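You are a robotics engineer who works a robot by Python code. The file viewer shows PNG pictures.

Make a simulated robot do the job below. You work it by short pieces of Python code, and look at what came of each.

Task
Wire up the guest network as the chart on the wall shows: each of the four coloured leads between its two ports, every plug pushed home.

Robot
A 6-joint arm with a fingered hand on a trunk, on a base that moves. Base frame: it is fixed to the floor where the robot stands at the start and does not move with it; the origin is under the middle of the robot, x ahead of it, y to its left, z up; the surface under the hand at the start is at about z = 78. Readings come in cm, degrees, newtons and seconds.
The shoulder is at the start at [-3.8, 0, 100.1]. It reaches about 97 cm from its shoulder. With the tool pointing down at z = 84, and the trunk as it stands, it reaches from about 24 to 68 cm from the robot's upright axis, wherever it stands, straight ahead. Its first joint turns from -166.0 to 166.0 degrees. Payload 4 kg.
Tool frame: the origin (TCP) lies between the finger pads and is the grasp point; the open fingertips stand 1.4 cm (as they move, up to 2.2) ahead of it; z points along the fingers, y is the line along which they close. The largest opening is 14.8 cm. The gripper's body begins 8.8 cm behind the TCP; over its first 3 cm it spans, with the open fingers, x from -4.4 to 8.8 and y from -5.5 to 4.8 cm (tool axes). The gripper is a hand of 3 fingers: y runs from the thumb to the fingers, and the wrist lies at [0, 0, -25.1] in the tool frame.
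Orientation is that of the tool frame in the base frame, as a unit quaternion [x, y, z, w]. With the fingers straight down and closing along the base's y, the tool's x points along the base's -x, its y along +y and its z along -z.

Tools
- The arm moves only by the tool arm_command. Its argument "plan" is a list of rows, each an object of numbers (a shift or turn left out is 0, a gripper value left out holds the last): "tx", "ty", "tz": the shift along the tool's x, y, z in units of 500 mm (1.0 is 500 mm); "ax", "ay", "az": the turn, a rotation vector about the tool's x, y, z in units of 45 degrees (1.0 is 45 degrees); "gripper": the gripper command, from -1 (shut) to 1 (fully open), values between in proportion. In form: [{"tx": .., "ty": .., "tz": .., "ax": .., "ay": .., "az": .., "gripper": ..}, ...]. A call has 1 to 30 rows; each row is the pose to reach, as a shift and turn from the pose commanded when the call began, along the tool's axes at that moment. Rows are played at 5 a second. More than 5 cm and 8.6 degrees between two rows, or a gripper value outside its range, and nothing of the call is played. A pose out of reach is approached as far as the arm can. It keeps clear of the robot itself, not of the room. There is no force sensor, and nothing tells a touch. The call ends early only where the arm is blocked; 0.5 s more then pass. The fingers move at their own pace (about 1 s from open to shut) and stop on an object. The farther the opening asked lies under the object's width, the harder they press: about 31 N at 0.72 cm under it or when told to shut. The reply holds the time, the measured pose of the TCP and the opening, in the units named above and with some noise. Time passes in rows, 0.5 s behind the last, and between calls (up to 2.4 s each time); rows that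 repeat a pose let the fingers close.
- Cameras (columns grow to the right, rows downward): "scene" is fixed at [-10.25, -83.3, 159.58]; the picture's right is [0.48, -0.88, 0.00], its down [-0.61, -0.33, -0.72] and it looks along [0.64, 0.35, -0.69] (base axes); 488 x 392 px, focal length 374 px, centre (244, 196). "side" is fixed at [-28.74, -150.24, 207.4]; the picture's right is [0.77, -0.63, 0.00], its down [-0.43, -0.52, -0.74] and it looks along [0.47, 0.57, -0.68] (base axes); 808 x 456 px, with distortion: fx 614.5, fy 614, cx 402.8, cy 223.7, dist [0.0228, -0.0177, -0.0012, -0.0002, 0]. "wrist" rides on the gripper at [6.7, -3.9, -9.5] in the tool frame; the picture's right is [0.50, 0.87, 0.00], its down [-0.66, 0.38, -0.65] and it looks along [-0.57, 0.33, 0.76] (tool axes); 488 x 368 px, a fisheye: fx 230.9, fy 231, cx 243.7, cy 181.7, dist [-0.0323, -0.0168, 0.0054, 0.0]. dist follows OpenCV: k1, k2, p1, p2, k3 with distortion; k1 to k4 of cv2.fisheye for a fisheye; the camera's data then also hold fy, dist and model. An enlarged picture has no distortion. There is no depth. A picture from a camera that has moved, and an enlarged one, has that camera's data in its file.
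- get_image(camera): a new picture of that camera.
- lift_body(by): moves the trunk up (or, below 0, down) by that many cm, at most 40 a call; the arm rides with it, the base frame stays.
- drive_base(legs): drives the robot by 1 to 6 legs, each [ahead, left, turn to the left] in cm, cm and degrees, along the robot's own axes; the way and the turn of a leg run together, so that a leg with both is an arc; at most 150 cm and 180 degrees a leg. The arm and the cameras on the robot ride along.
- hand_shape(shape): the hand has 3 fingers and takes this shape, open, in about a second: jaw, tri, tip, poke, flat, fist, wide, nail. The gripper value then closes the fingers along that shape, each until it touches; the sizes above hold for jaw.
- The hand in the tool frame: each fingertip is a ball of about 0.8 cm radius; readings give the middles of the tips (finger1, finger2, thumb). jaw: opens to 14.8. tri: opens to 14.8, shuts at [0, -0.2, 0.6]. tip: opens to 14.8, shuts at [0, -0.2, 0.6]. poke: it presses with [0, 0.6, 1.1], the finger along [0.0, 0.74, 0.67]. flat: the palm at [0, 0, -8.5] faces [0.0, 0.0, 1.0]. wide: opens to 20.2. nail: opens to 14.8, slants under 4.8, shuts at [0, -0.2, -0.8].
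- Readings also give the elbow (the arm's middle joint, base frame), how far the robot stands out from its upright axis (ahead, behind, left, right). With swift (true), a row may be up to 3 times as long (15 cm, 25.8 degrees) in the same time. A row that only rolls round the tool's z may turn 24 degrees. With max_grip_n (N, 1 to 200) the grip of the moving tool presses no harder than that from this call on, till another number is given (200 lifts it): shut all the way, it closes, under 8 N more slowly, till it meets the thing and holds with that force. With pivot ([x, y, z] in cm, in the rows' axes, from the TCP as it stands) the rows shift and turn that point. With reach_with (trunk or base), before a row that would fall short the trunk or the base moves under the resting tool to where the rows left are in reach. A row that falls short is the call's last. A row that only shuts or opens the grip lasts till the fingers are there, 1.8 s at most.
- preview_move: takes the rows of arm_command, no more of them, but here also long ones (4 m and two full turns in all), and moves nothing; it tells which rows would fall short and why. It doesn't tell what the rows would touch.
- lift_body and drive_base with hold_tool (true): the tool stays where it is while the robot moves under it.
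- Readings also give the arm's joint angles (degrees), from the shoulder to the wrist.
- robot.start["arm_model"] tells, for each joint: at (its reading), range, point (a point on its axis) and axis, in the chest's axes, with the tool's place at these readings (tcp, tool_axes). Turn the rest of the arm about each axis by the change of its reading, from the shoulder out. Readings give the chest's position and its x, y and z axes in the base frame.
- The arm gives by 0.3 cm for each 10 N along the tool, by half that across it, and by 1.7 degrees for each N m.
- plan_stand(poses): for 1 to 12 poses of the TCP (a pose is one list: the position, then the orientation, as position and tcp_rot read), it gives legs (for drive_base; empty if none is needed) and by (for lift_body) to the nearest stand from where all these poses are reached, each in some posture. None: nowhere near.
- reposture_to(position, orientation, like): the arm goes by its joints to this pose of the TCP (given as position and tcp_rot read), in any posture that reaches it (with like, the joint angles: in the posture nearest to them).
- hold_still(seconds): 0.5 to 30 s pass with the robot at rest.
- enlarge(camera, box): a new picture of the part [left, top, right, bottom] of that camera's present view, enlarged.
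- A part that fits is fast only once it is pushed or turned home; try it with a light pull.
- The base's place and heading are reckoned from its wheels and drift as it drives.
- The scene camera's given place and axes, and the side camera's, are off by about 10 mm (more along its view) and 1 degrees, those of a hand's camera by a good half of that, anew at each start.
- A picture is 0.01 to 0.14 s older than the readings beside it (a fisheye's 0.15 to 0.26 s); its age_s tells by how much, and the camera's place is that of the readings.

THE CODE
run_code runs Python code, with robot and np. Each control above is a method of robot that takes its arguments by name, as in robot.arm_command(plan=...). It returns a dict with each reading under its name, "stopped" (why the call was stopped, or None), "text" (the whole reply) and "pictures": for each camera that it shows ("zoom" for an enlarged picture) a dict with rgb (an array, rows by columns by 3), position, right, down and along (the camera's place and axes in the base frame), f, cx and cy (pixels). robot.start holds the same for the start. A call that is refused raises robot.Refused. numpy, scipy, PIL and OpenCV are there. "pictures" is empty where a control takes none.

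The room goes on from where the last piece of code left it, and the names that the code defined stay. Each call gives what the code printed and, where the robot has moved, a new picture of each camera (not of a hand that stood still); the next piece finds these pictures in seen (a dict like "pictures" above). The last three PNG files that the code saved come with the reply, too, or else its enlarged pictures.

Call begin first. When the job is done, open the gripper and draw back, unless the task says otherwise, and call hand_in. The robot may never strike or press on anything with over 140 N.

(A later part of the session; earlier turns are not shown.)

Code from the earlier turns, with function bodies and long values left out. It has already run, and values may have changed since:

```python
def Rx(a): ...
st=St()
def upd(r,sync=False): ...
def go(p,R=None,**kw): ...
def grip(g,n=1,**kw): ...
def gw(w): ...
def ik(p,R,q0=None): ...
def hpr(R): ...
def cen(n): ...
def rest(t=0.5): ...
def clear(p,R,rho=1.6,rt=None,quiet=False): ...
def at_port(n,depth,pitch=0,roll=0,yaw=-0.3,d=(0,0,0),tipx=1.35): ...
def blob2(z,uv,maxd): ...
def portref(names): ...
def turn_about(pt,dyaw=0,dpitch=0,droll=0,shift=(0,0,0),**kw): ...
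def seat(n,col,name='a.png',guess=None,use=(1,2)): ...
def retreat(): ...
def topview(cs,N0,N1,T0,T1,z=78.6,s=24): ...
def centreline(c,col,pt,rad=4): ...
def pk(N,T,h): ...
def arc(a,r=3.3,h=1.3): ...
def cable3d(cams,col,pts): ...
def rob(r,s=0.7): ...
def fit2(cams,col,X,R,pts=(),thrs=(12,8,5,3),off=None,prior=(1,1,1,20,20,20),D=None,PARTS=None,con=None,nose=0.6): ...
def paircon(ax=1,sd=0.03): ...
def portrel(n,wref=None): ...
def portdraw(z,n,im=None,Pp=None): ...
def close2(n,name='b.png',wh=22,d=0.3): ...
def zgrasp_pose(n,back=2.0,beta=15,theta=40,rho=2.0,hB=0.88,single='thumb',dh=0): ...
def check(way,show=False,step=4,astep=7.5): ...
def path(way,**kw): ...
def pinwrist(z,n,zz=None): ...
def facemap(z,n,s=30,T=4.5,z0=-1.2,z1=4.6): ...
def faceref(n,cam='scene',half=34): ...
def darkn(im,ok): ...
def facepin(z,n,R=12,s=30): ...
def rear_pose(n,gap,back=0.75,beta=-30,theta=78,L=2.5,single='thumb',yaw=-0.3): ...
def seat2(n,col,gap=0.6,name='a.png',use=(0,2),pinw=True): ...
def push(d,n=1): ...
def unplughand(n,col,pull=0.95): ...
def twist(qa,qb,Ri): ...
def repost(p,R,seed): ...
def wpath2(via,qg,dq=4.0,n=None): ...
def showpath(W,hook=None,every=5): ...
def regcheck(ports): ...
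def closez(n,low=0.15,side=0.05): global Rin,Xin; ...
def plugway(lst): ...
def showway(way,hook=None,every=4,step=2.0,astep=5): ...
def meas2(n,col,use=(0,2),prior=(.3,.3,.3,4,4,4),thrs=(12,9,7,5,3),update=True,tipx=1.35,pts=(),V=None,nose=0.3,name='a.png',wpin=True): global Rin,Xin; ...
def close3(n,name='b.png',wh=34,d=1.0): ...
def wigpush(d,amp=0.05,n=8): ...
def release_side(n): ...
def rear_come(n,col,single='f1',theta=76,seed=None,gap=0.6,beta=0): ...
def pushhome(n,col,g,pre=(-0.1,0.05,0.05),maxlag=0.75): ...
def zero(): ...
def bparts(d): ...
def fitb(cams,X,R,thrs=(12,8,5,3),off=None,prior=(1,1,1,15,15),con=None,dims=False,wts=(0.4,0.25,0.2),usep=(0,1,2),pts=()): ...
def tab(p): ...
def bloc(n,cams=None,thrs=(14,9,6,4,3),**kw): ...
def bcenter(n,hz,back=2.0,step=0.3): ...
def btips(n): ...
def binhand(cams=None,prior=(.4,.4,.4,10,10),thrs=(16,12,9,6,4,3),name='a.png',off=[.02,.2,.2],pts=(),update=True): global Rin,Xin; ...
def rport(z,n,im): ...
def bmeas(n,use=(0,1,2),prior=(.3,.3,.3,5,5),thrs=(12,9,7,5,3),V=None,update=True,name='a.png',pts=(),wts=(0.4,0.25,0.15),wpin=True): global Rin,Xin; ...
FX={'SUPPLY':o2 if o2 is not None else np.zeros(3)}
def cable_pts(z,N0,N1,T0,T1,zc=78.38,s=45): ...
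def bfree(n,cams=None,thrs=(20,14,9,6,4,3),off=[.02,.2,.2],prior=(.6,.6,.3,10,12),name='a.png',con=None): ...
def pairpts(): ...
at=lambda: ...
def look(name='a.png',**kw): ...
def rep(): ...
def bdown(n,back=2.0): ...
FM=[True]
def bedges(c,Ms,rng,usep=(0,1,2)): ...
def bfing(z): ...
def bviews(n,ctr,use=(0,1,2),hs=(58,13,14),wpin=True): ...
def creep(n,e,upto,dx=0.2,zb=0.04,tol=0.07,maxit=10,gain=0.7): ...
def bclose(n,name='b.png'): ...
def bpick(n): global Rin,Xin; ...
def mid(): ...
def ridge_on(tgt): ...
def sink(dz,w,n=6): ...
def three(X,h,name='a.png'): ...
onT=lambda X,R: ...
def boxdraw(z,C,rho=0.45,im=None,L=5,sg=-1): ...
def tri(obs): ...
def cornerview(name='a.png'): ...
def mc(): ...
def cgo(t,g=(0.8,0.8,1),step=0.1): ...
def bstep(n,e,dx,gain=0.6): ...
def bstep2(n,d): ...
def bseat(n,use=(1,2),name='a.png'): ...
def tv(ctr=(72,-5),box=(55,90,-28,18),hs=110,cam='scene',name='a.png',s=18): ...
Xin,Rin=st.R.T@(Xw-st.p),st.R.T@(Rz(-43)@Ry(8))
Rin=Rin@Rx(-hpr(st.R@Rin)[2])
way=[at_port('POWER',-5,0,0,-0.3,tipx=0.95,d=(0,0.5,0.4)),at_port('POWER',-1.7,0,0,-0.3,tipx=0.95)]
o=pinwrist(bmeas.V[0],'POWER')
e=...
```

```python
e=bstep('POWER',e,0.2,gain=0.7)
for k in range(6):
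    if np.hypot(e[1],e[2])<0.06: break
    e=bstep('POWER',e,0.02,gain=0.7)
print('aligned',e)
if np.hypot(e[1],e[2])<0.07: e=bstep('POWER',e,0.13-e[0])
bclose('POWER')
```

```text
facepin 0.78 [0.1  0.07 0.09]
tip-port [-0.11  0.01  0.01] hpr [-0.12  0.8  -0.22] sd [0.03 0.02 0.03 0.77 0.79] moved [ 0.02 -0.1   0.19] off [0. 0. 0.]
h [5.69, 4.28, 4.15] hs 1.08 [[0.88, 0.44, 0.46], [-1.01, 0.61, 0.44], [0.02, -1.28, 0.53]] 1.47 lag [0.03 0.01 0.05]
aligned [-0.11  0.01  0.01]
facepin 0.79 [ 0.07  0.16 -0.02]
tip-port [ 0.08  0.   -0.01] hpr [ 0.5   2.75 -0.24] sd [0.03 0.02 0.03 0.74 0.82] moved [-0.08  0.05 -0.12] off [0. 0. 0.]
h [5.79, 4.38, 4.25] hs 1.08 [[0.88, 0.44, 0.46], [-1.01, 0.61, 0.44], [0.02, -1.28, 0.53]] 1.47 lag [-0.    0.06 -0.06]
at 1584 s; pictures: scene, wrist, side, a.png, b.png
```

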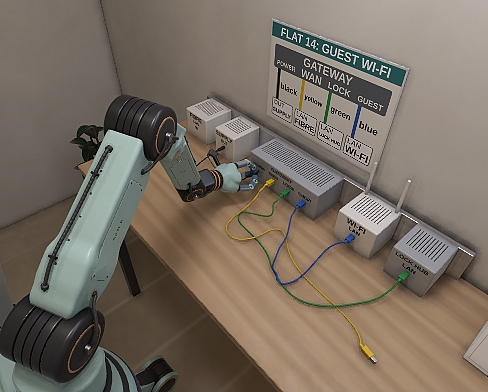

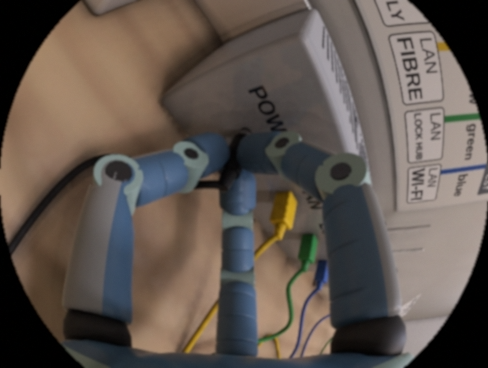

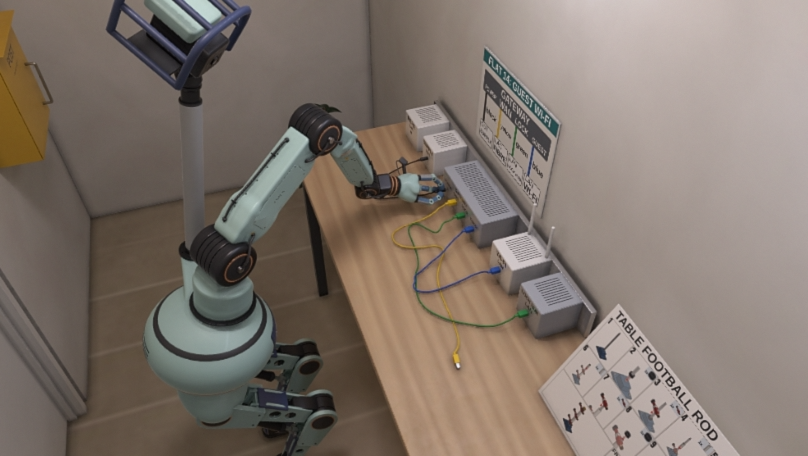

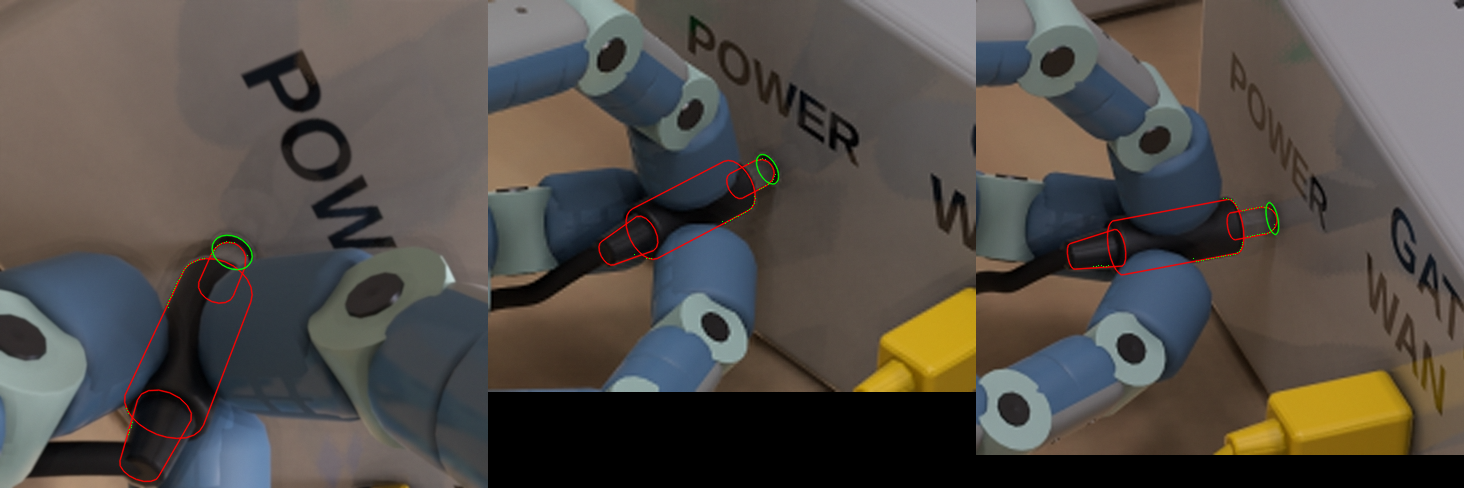

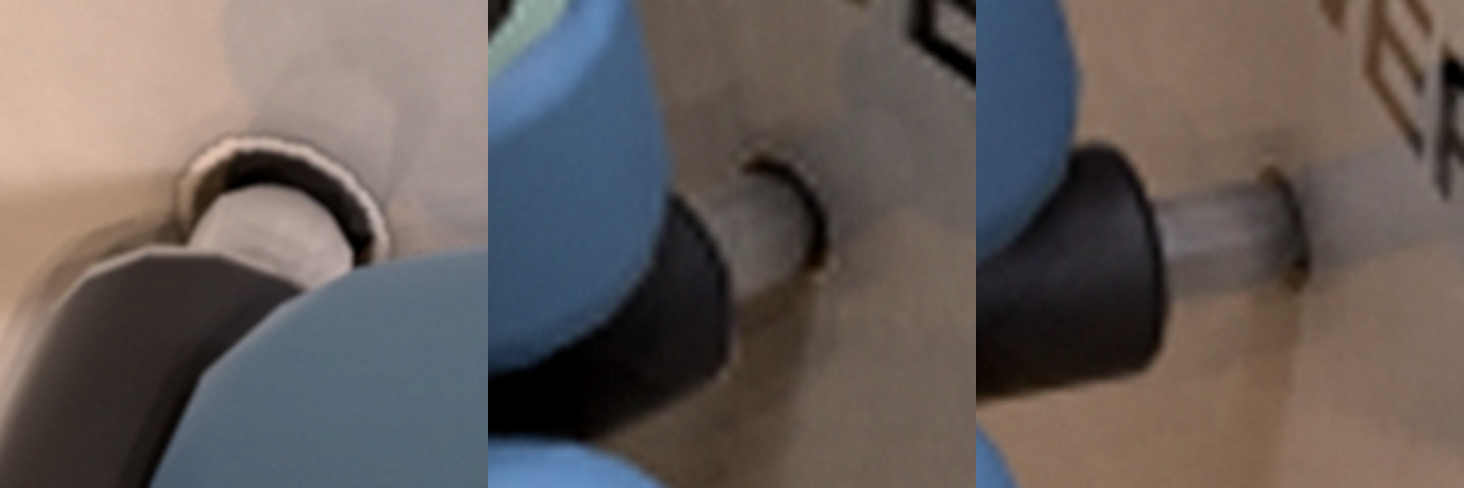

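```python
e,Ro=bstep2('POWER',[0.2,0.0,-0.1])
h_=hpr(Ro)
e,Ro=bstep2('POWER',[0.2,np.clip(h_[0]*0.03,-.06,.06),-np.clip((h_[1]-0.5)*0.035,-0.05,0.12)])
bclose('POWER')
```

```text
facepin 0.77 [0.07 0.11 0.01]
tip-port [ 0.19 -0.   -0.05] hpr [ 1.24 -0.36 -0.18] sd [0.03 0.02 0.03 0.69 0.67] moved [0.14 0.17 0.1 ] off [0. 0. 0.]
h [5.75, 4.31, 4.19] hs 0.95 [[0.89, 0.47, 0.25], [-0.87, 0.57, 0.49], [-0.04, -1.13, 0.37]] 1.41 lag [ 0.24  0.23 -0.01]
facepin 0.81 [0.12 0.13 0.07]
tip-port [ 0.33  0.03 -0.01] hpr [ 1.01 -1.38 -0.19] sd [0.03 0.02 0.03 0.83 0.81] moved [-0.03 -0.12 -0.05] off [0. 0. 0.]
h [5.83, 4.32, 4.28] hs 0.98 [[0.89, 0.47, 0.25], [-1.02, 0.57, 0.36], [-0.04, -1.13, 0.37]] 1.43 lag [ 0.26  0.13 -0.07]
at 1587 s; pictures: scene, wrist, side, a.png, b.png
```

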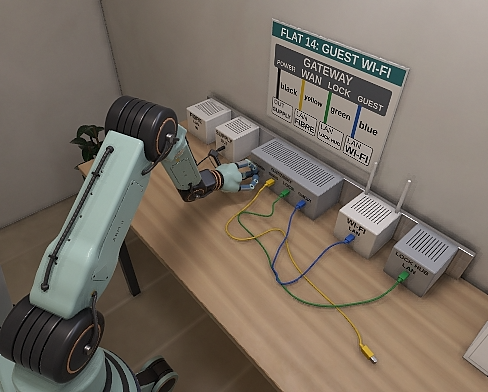

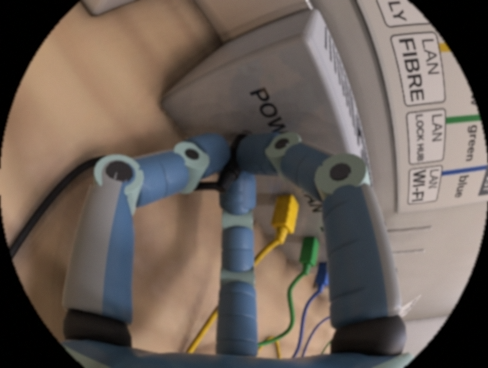

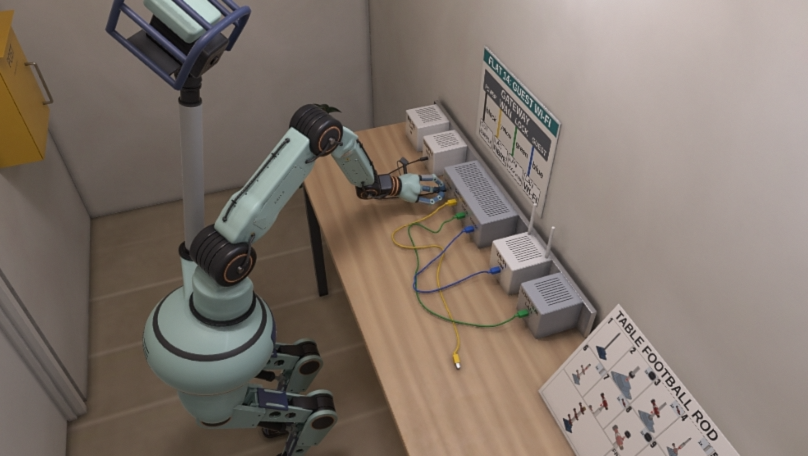

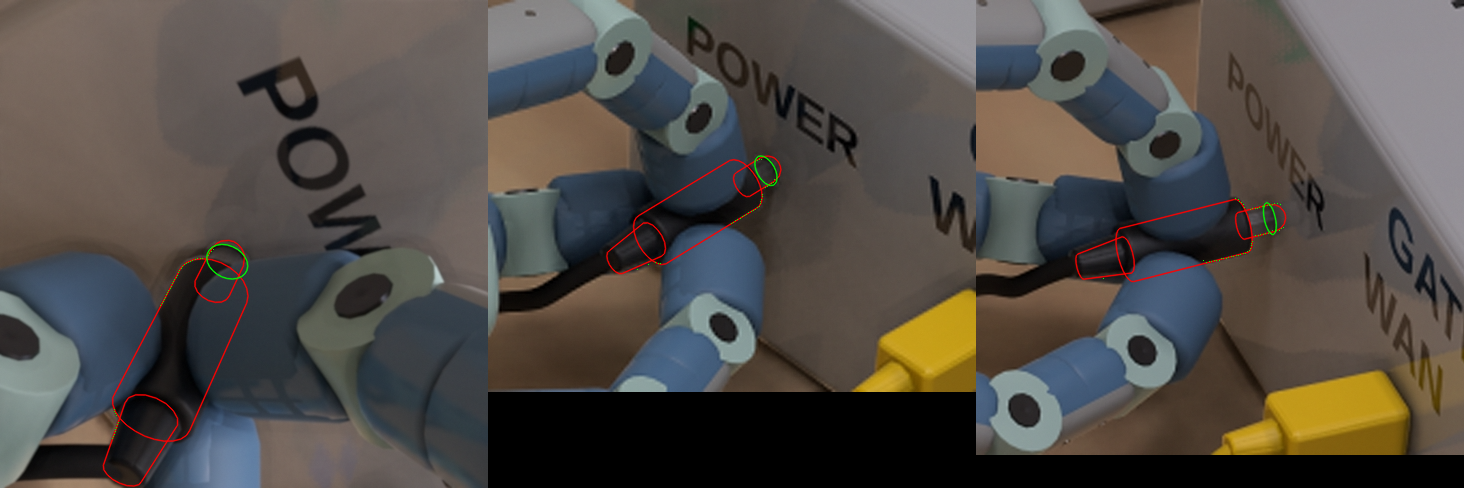

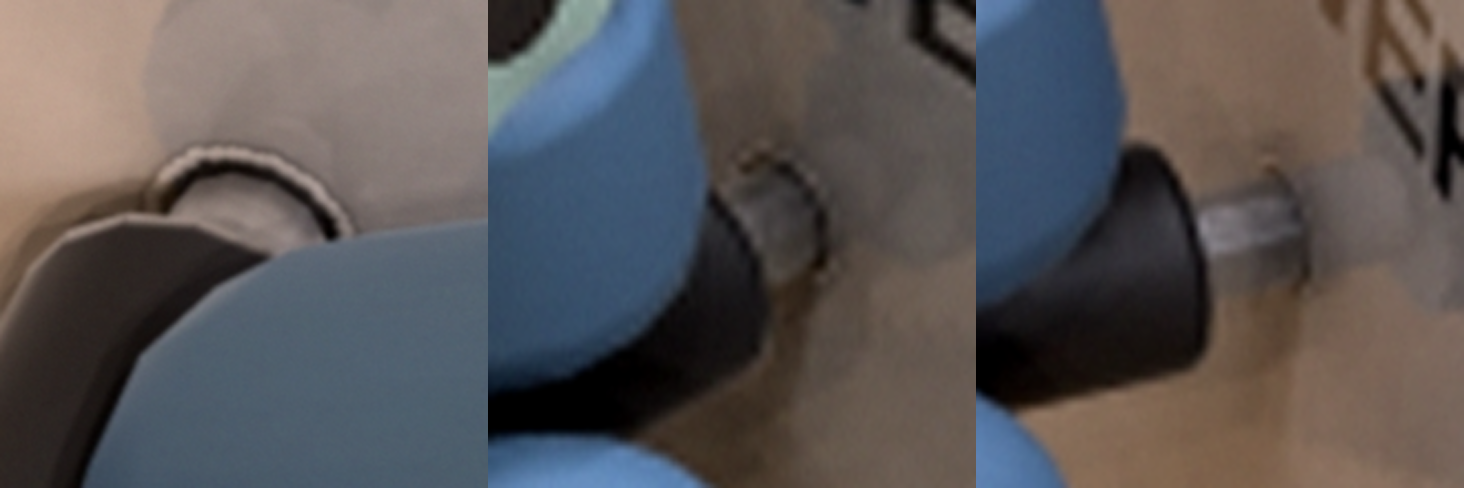

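```python
def tipsrel(): print('tips',[(Rin.T@(np.array(f)-Xin)).round(2).tolist() for f in st.r['fingertips']])
tipsrel()
go(st.cp+[0.02,0.02,0.07],step=0.1,quiet=True)
wigpush(0.22,0.03); upd(robot.hold_still(seconds=0.5))
e,Ro=bmeas('POWER',thrs=(12,9,6,4,3),prior=(.2,.2,.2,2,2)); rep(); tipsrel()
bclose('POWER')
```

```text
tips [[-1.81, -0.03, 1.23], [-2.34, -1.1, -0.27], [-2.3, 0.87, -0.31]]
at [ 82.81 -16.15  83.3 ] err [-0.28 -0.17  0.14] [-0.06  0.33 -0.06] w 1.43 j [-28.8, 38.9, 0.0, 104.9, 38.2, -49.2, 36.8]
[[0.89, 0.47, 0.25], [-0.93, 0.57, 0.35], [-0.04, -1.13, 0.37]]
facepin 0.88 [0.08 0.13 0.  ]
tip-port [0.43 0.04 0.04] hpr [ 0.66 -0.44 -0.24] sd [0.03 0.02 0.03 0.82 0.78] moved [-0.14  0.04 -0.11] off [0. 0. 0.]
h [5.86, 4.56, 4.44] hs 0.96 [[0.84, 0.35, 0.34], [-0.93, 0.57, 0.35], [-0.04, -1.13, 0.37]] 1.44 lag [ 0.27  0.16 -0.16]
tips [[-1.64, -0.0, 1.17], [-2.18, -1.1, -0.14], [-2.17, 0.82, -0.25]]
at 1590 s; pictures: scene, wrist, side, a.png, b.png
```

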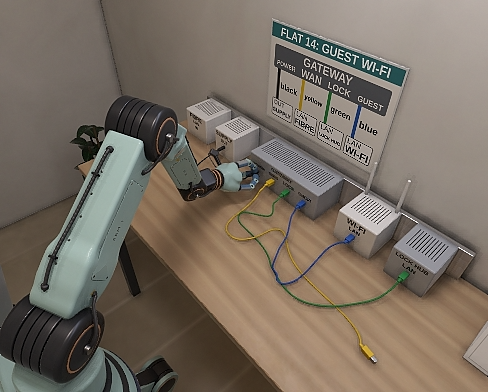

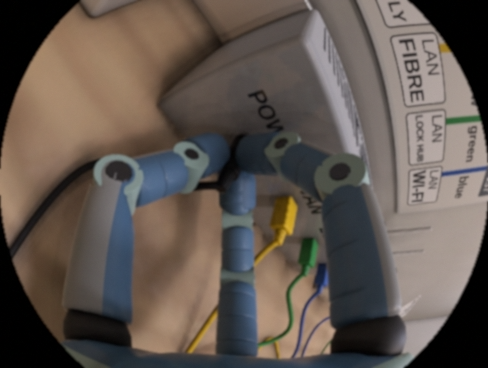

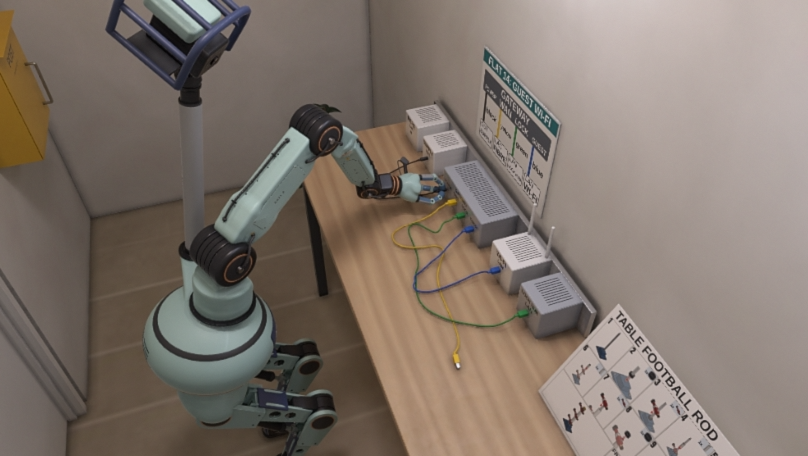

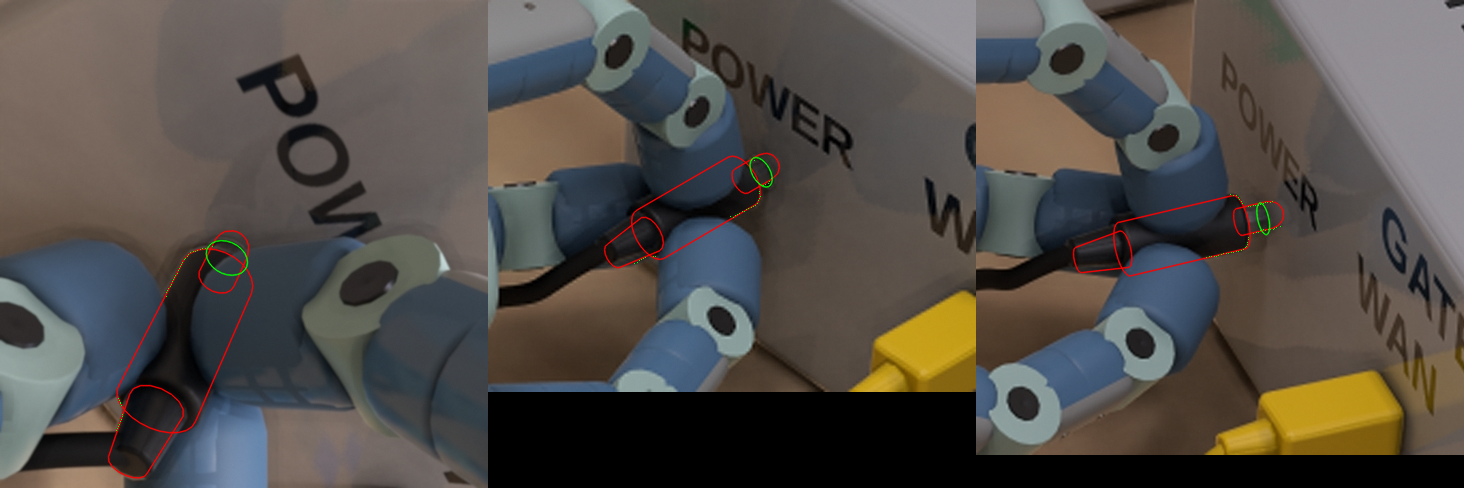

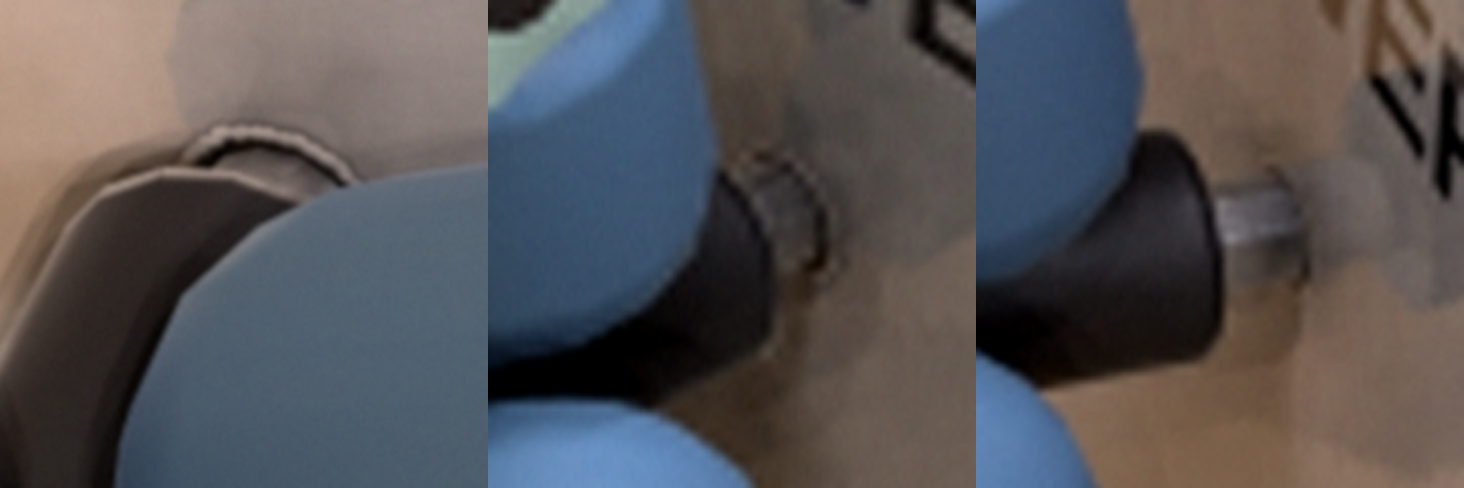

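```python
go(st.cp+[0.02,-0.02,-0.1],step=0.1,quiet=True)
wigpush(0.25,0.03); upd(robot.hold_still(seconds=0.5))
e,Ro=bmeas('POWER',thrs=(12,9,6,4,3),prior=(.2,.2,.2,2,2)); rep(); tipsrel()
bclose('POWER')
```

```text
at [ 83.01 -16.1   83.01] err [-0.35 -0.1  -0.05] [-0.21  0.3  -0.02] w 1.42 j [-28.7, 39.1, 0.0, 104.7, 38.1, -49.2, 36.9]
[[0.91, 0.53, 0.37], [-0.99, 0.5, 0.37], [-0.04, -1.13, 0.37]]
facepin 0.87 [0.12 0.12 0.06]
tip-port [0.52 0.04 0.01] hpr [ 0.36 -1.72 -0.17] sd [0.03 0.02 0.03 0.81 0.77] moved [-0.1  -0.06  0.29] off [0.01 0.   0.  ]
h [5.67, 4.15, 4.12] hs 0.94 [[0.91, 0.53, 0.37], [-0.99, 0.5, 0.37], [-0.04, -1.13, 0.37]] 1.42 lag [0.35 0.1  0.06]
tips [[-1.44, -0.09, 1.06], [-2.1, -1.04, -0.45], [-2.09, 0.85, -0.48]]
at 1593 s; pictures: scene, wrist, side, a.png, b.png
```

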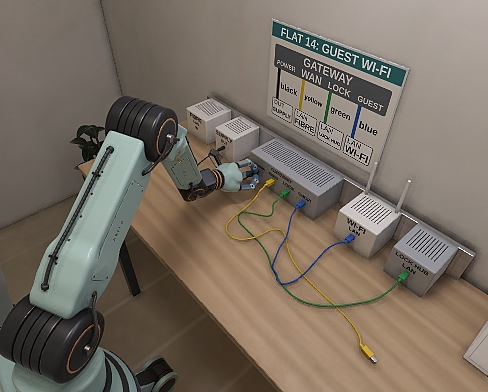

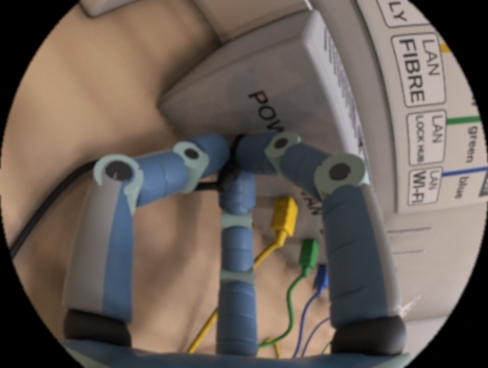

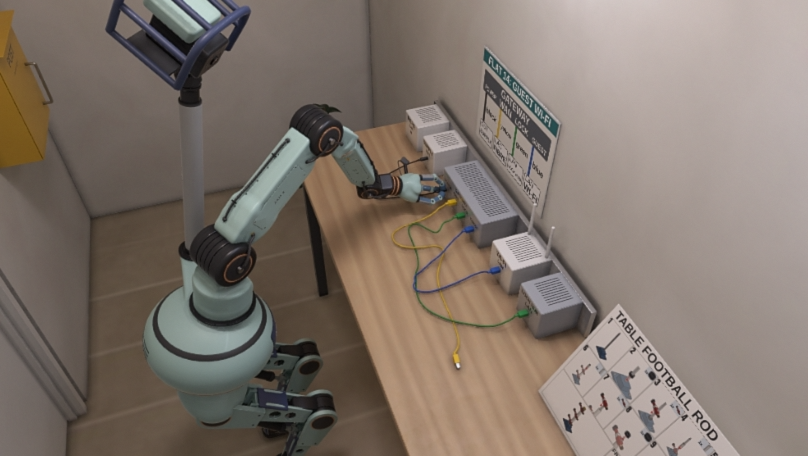

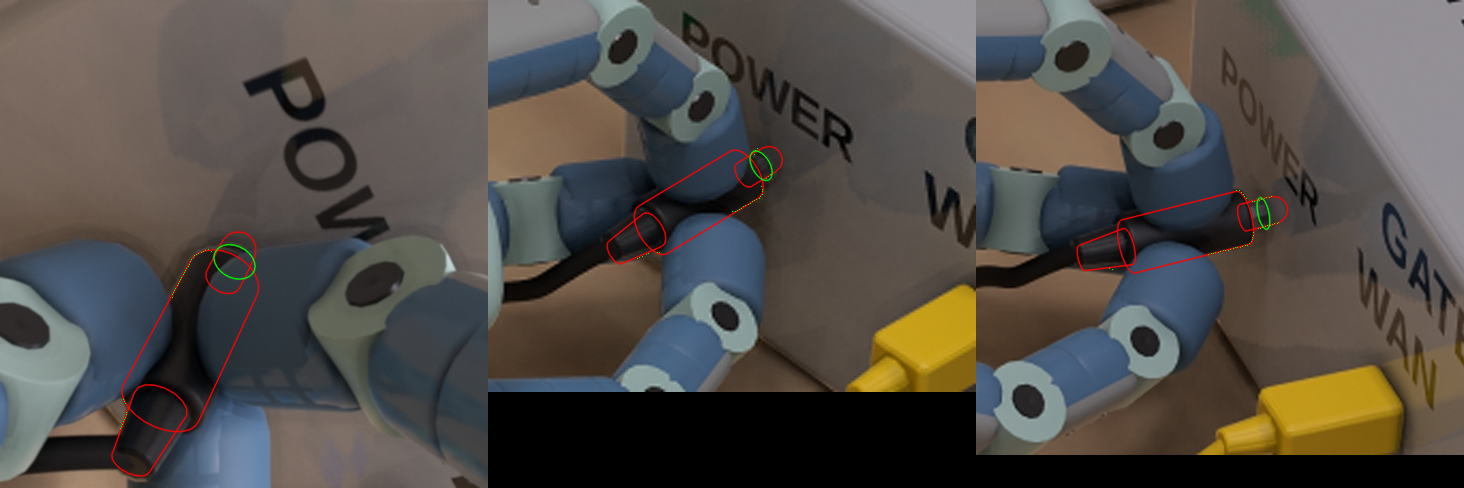

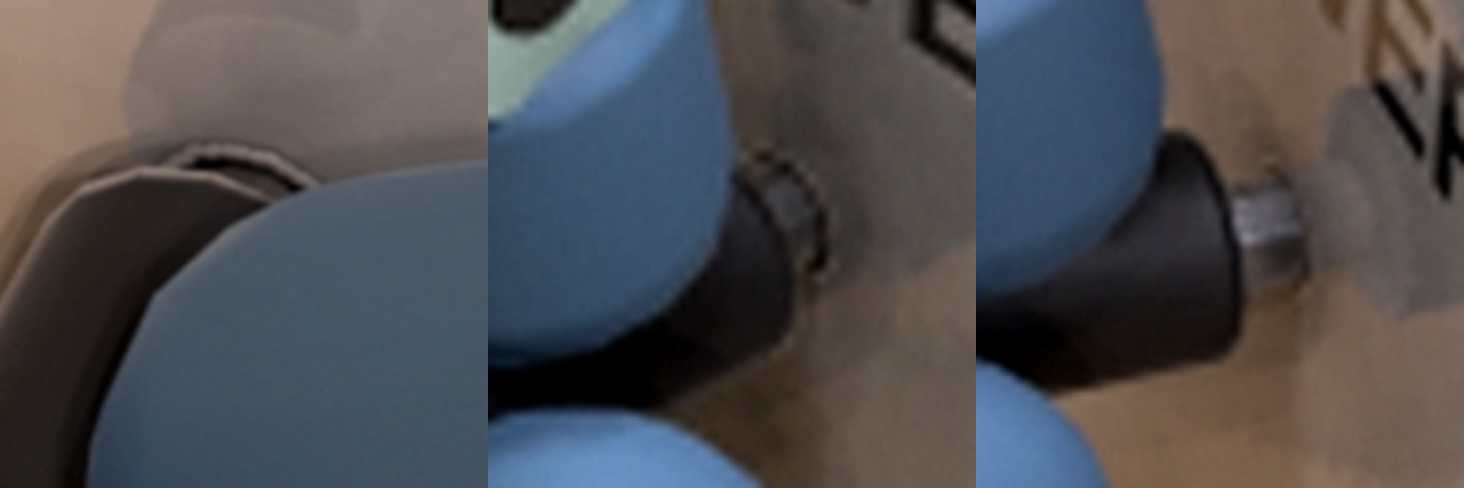

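```python
go(st.cp+[0.02,0,0.03],step=0.1,quiet=True)
wigpush(0.3,0.03); upd(robot.hold_still(seconds=0.5))
e,Ro=bmeas('POWER',thrs=(16,12,9,6,4,3),prior=(.3,.2,.2,2,2)); rep(); tipsrel()
bclose('POWER')
```

```text
at [ 83.28 -16.15  83.1 ] err [-0.4  -0.14  0.01] [-0.21  0.3  -0.02] w 1.43 j [-28.4, 39.3, 0.0, 104.1, 38.0, -48.7, 36.7]
[[0.91, 0.44, 0.26], [-0.82, 0.52, 0.35], [-0.04, -1.13, 0.37]]
facepin 0.88 [ 0.09  0.15 -0.01]
tip-port [0.86 0.04 0.03] hpr [ 1.14 -1.72 -0.19] sd [0.04 0.03 0.03 0.91 0.83] moved [ 0.08  0.04 -0.07] off [0. 0. 0.]
h [5.77, 4.4, 4.22] hs 0.91 [[0.91, 0.44, 0.26], [-0.82, 0.52, 0.35], [-0.04, -1.13, 0.37]] 1.43 lag [ 0.4   0.14 -0.01]
tips [[-1.63, -0.02, 1.14], [-2.14, -0.97, -0.22], [-2.15, 0.85, -0.4]]
at 1596 s; pictures: scene, wrist, side, a.png, b.png
```

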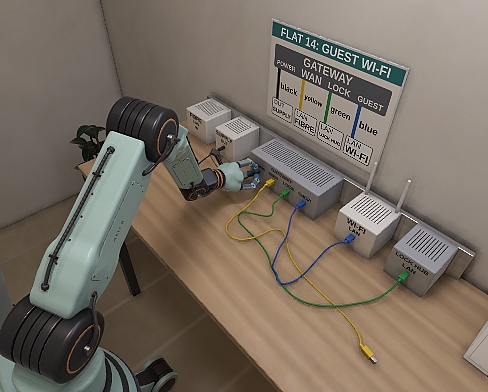

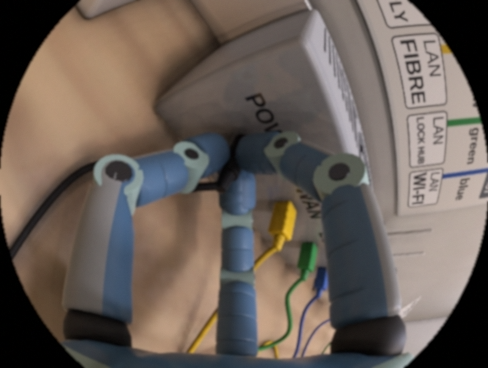

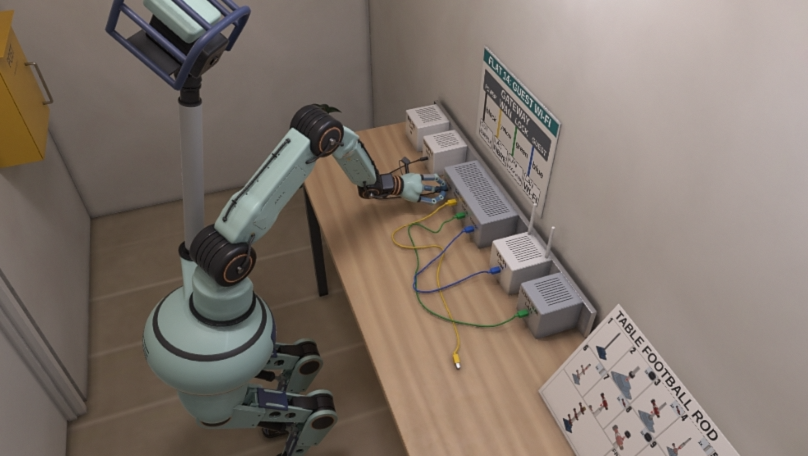

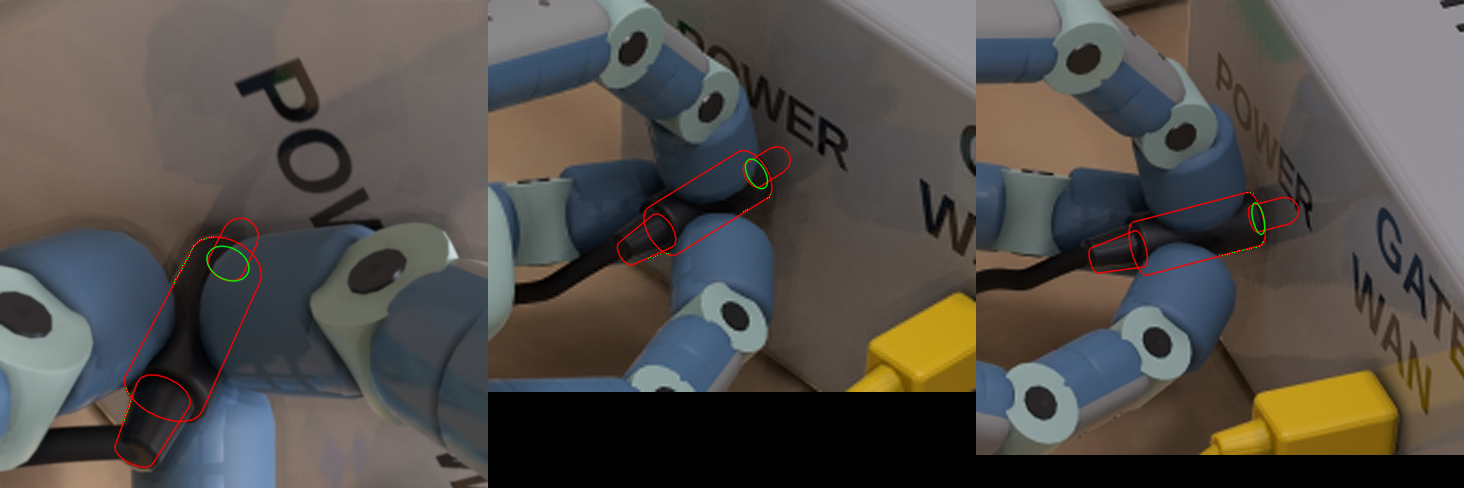

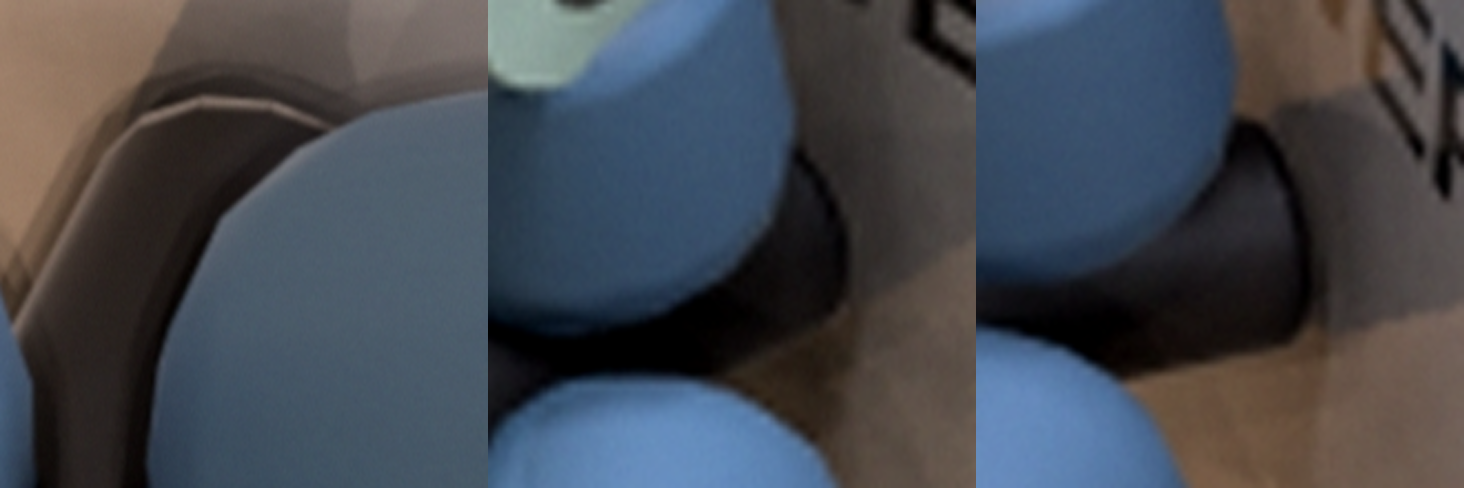

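```python
wigpush(0.25,0.03); upd(robot.hold_still(seconds=0.5))
e,Ro=bmeas('POWER',thrs=(12,9,6,4,3),prior=(.2,.2,.2,2,2)); rep(); tipsrel()
wigpush(0.15,0.03); upd(robot.hold_still(seconds=0.5))
e,Ro=bmeas('POWER',thrs=(12,9,6,4,3),prior=(.2,.2,.2,2,2)); rep(); tipsrel()
bclose('POWER')
```

```text
at [ 83.35 -16.13  83.24] err [-0.58 -0.13  0.15] [-0.28  0.34 -0.2 ] w 1.43 j [-28.4, 39.4, 0.0, 103.7, 38.2, -48.5, 36.4]
[[0.91, 0.44, 0.26], [-0.87, 0.54, 0.38], [-0.04, -1.13, 0.37]]
facepin 0.84 [ 0.13  0.24 -0.03]
tip-port [0.97 0.03 0.03] hpr [ 1.37 -1.98 -0.27] sd [0.04 0.03 0.03 0.8  0.73] moved [ 0.04 -0.   -0.14] off [0. 0. 0.]
h [5.91, 4.5, 4.36] hs 0.93 [[0.91, 0.44, 0.26], [-0.87, 0.54, 0.38], [-0.04, -1.13, 0.37]] 1.43 lag [ 0.58  0.13 -0.15]
tips [[-1.66, 0.0, 1.29], [-2.17, -0.99, -0.11], [-2.18, 0.87, -0.24]]
at [ 83.37 -16.14  83.25] err [-0.72 -0.13  0.16] [-0.21  0.3  -0.02] w 1.43 j [-28.3, 39.4, 0.0, 103.7, 38.1, -48.4, 36.4]
[[0.91, 0.44, 0.26], [-0.92, 0.48, 0.4], [-0.04, -1.13, 0.37]]
facepin 0.84 [ 0.12  0.24 -0.03]
tip-port [0.98 0.03 0.03] hpr [ 1.35 -1.9  -0.2 ] sd [0.04 0.03 0.03 0.81 0.73] moved [-0.   -0.01 -0.02] off [0.01 0.   0.  ]
h [5.92, 4.43, 4.37] hs 0.92 [[0.91, 0.44, 0.26], [-0.92, 0.48, 0.4], [-0.04, -1.13, 0.37]] 1.43 lag [ 0.72  0.13 -0.16]
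tips [[-1.66, 0.0, 1.3], [-2.17, -0.97, -0.17], [-2.18, 0.87, -0.23]]
at 1601 s; pictures: scene, wrist, side, a.png, b.png
```

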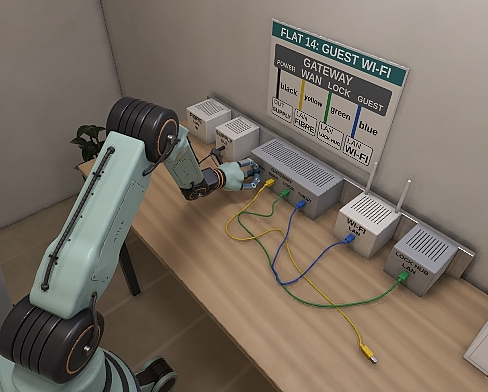

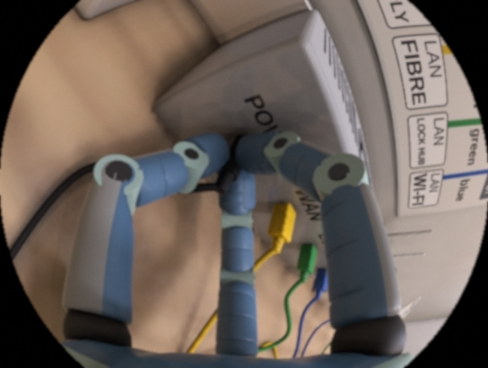

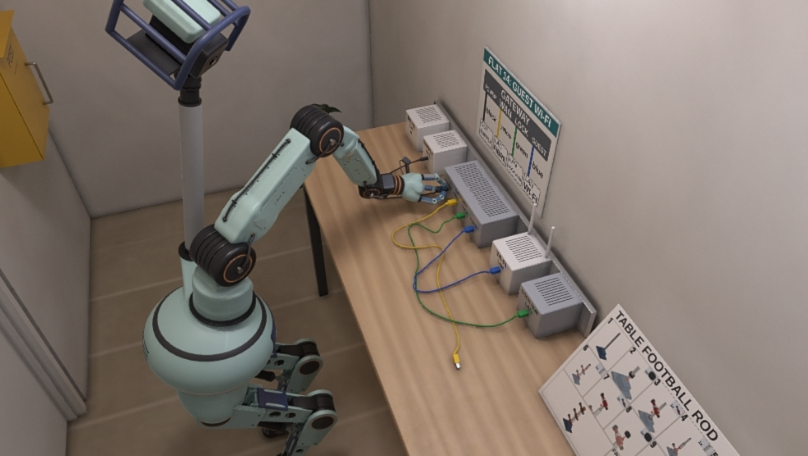

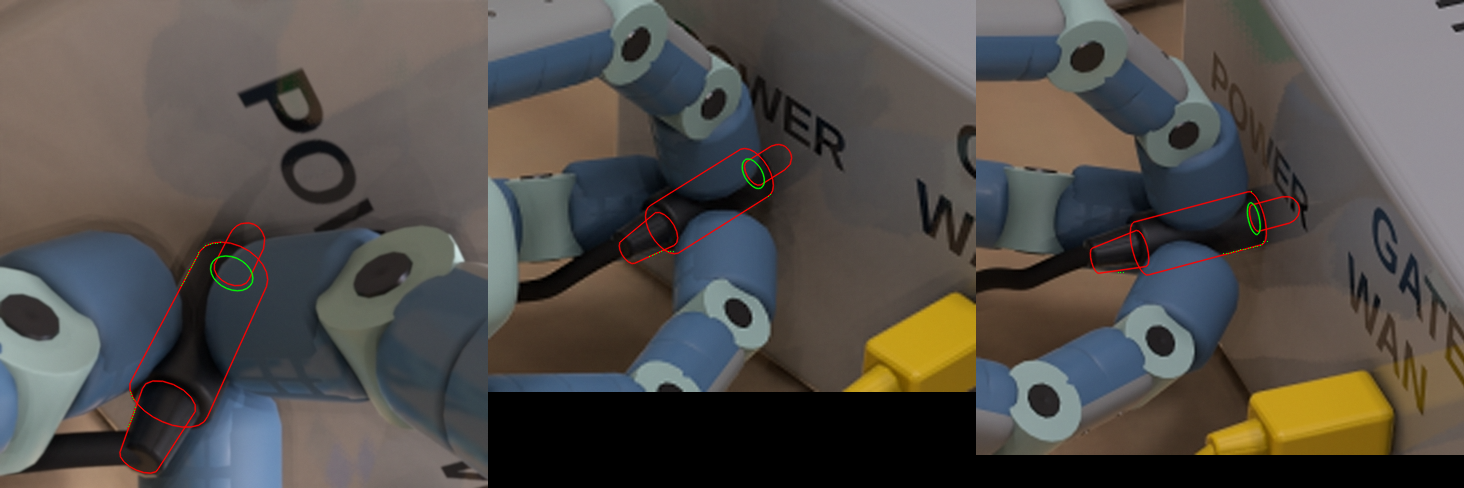

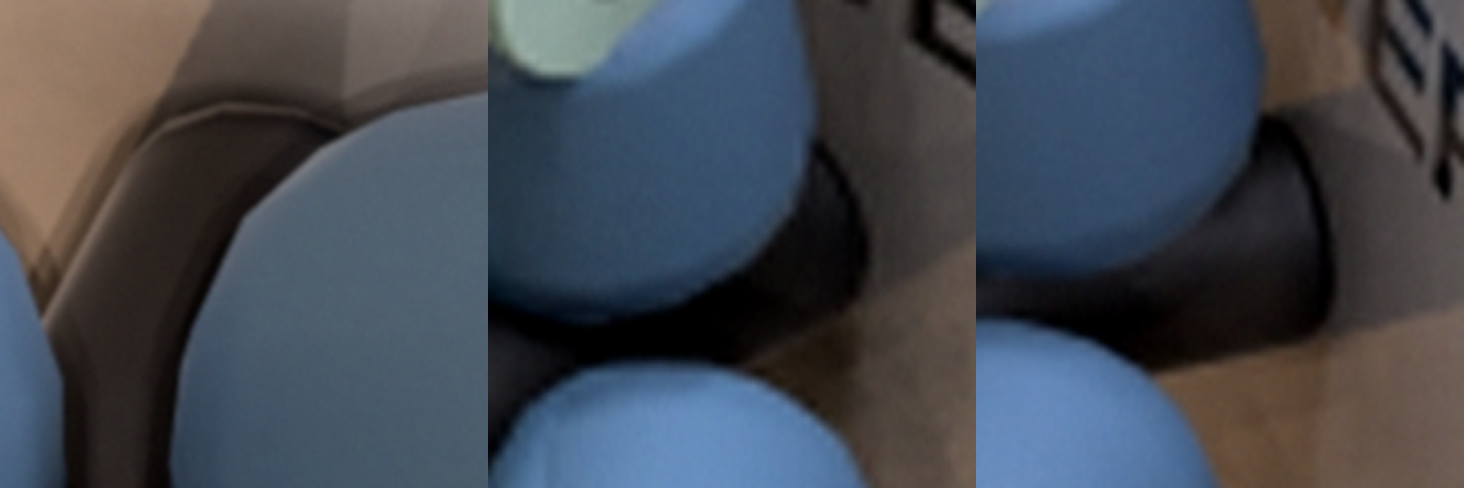

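```python
lag=(st.cp-st.p)[0]
e,Ro=bstep2('POWER',[-lag-0.22,0,0.03])
zero()
grip(gw(2.8),5,max_grip_n=4); rep()
e2,Ro2=bmeas('POWER',thrs=(12,9,6,4,3),prior=(.2,.2,.2,2,2),update=False,name='b.png')
path([(st.cp+[-0.7,0,1.0],st.cR),(st.cp+[-1.5,0,3],st.cR),(st.cp+[-4,0,7],st.cR),(st.cp+[-7,0,13],st.cR)],step=0.8)
bseat('POWER')
```

```text
facepin 0.88 [ 0.08  0.17 -0.04]
tip-port [ 1.02  0.15 -0.07] hpr [ 1.4  -2.13 -0.17] sd [0.05 0.03 0.03 1.44 1.43] moved [ 0.2  -0.06  0.04] off [0. 0. 0.]
h [5.79, 4.38, 4.19] hs 1.06 [[0.97, 0.48, 0.38], [-0.94, 0.67, 0.33], [0.04, -1.21, 0.48]] 1.3 lag [-0.05 -0.04  0.03]
grip 2.92 [[1.88, 1.09, 0.45], [-1.95, 1.07, 0.66], [-0.03, -2.02, 0.56]] None
h [6.84, 3.7, 3.78] hs 1.82 [[1.88, 1.09, 0.45], [-1.95, 1.07, 0.66], [-0.03, -2.02, 0.56]] 2.92 lag [ 0.26  0.06 -0.06]
facepin 0.69 [0.17 0.18 0.08]
tip-port [0.89 0.02 0.01] hpr [-0.27 -1.3  -0.12] sd [0.03 0.02 0.03 0.5  0.42] moved [ 0.11 -0.05  0.03] off [0.02 0.   0.  ]
at [ 76.07 -16.02  96.23] err [-0.16 -0.03  0.14] [-0.11  0.35  0.17] w 2.92 j [-34.6, 17.8, 0.0, 117.5, 50.5, -45.8, 25.1]
POWER body front - face [-0.07 -0.02  0.01] hpr [-0.63 -1.33  0.01] sd [0.05 0.06 0.06 1.71 1.67]
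at 1610 s; pictures: scene, wrist, side, b.png, a.png
```

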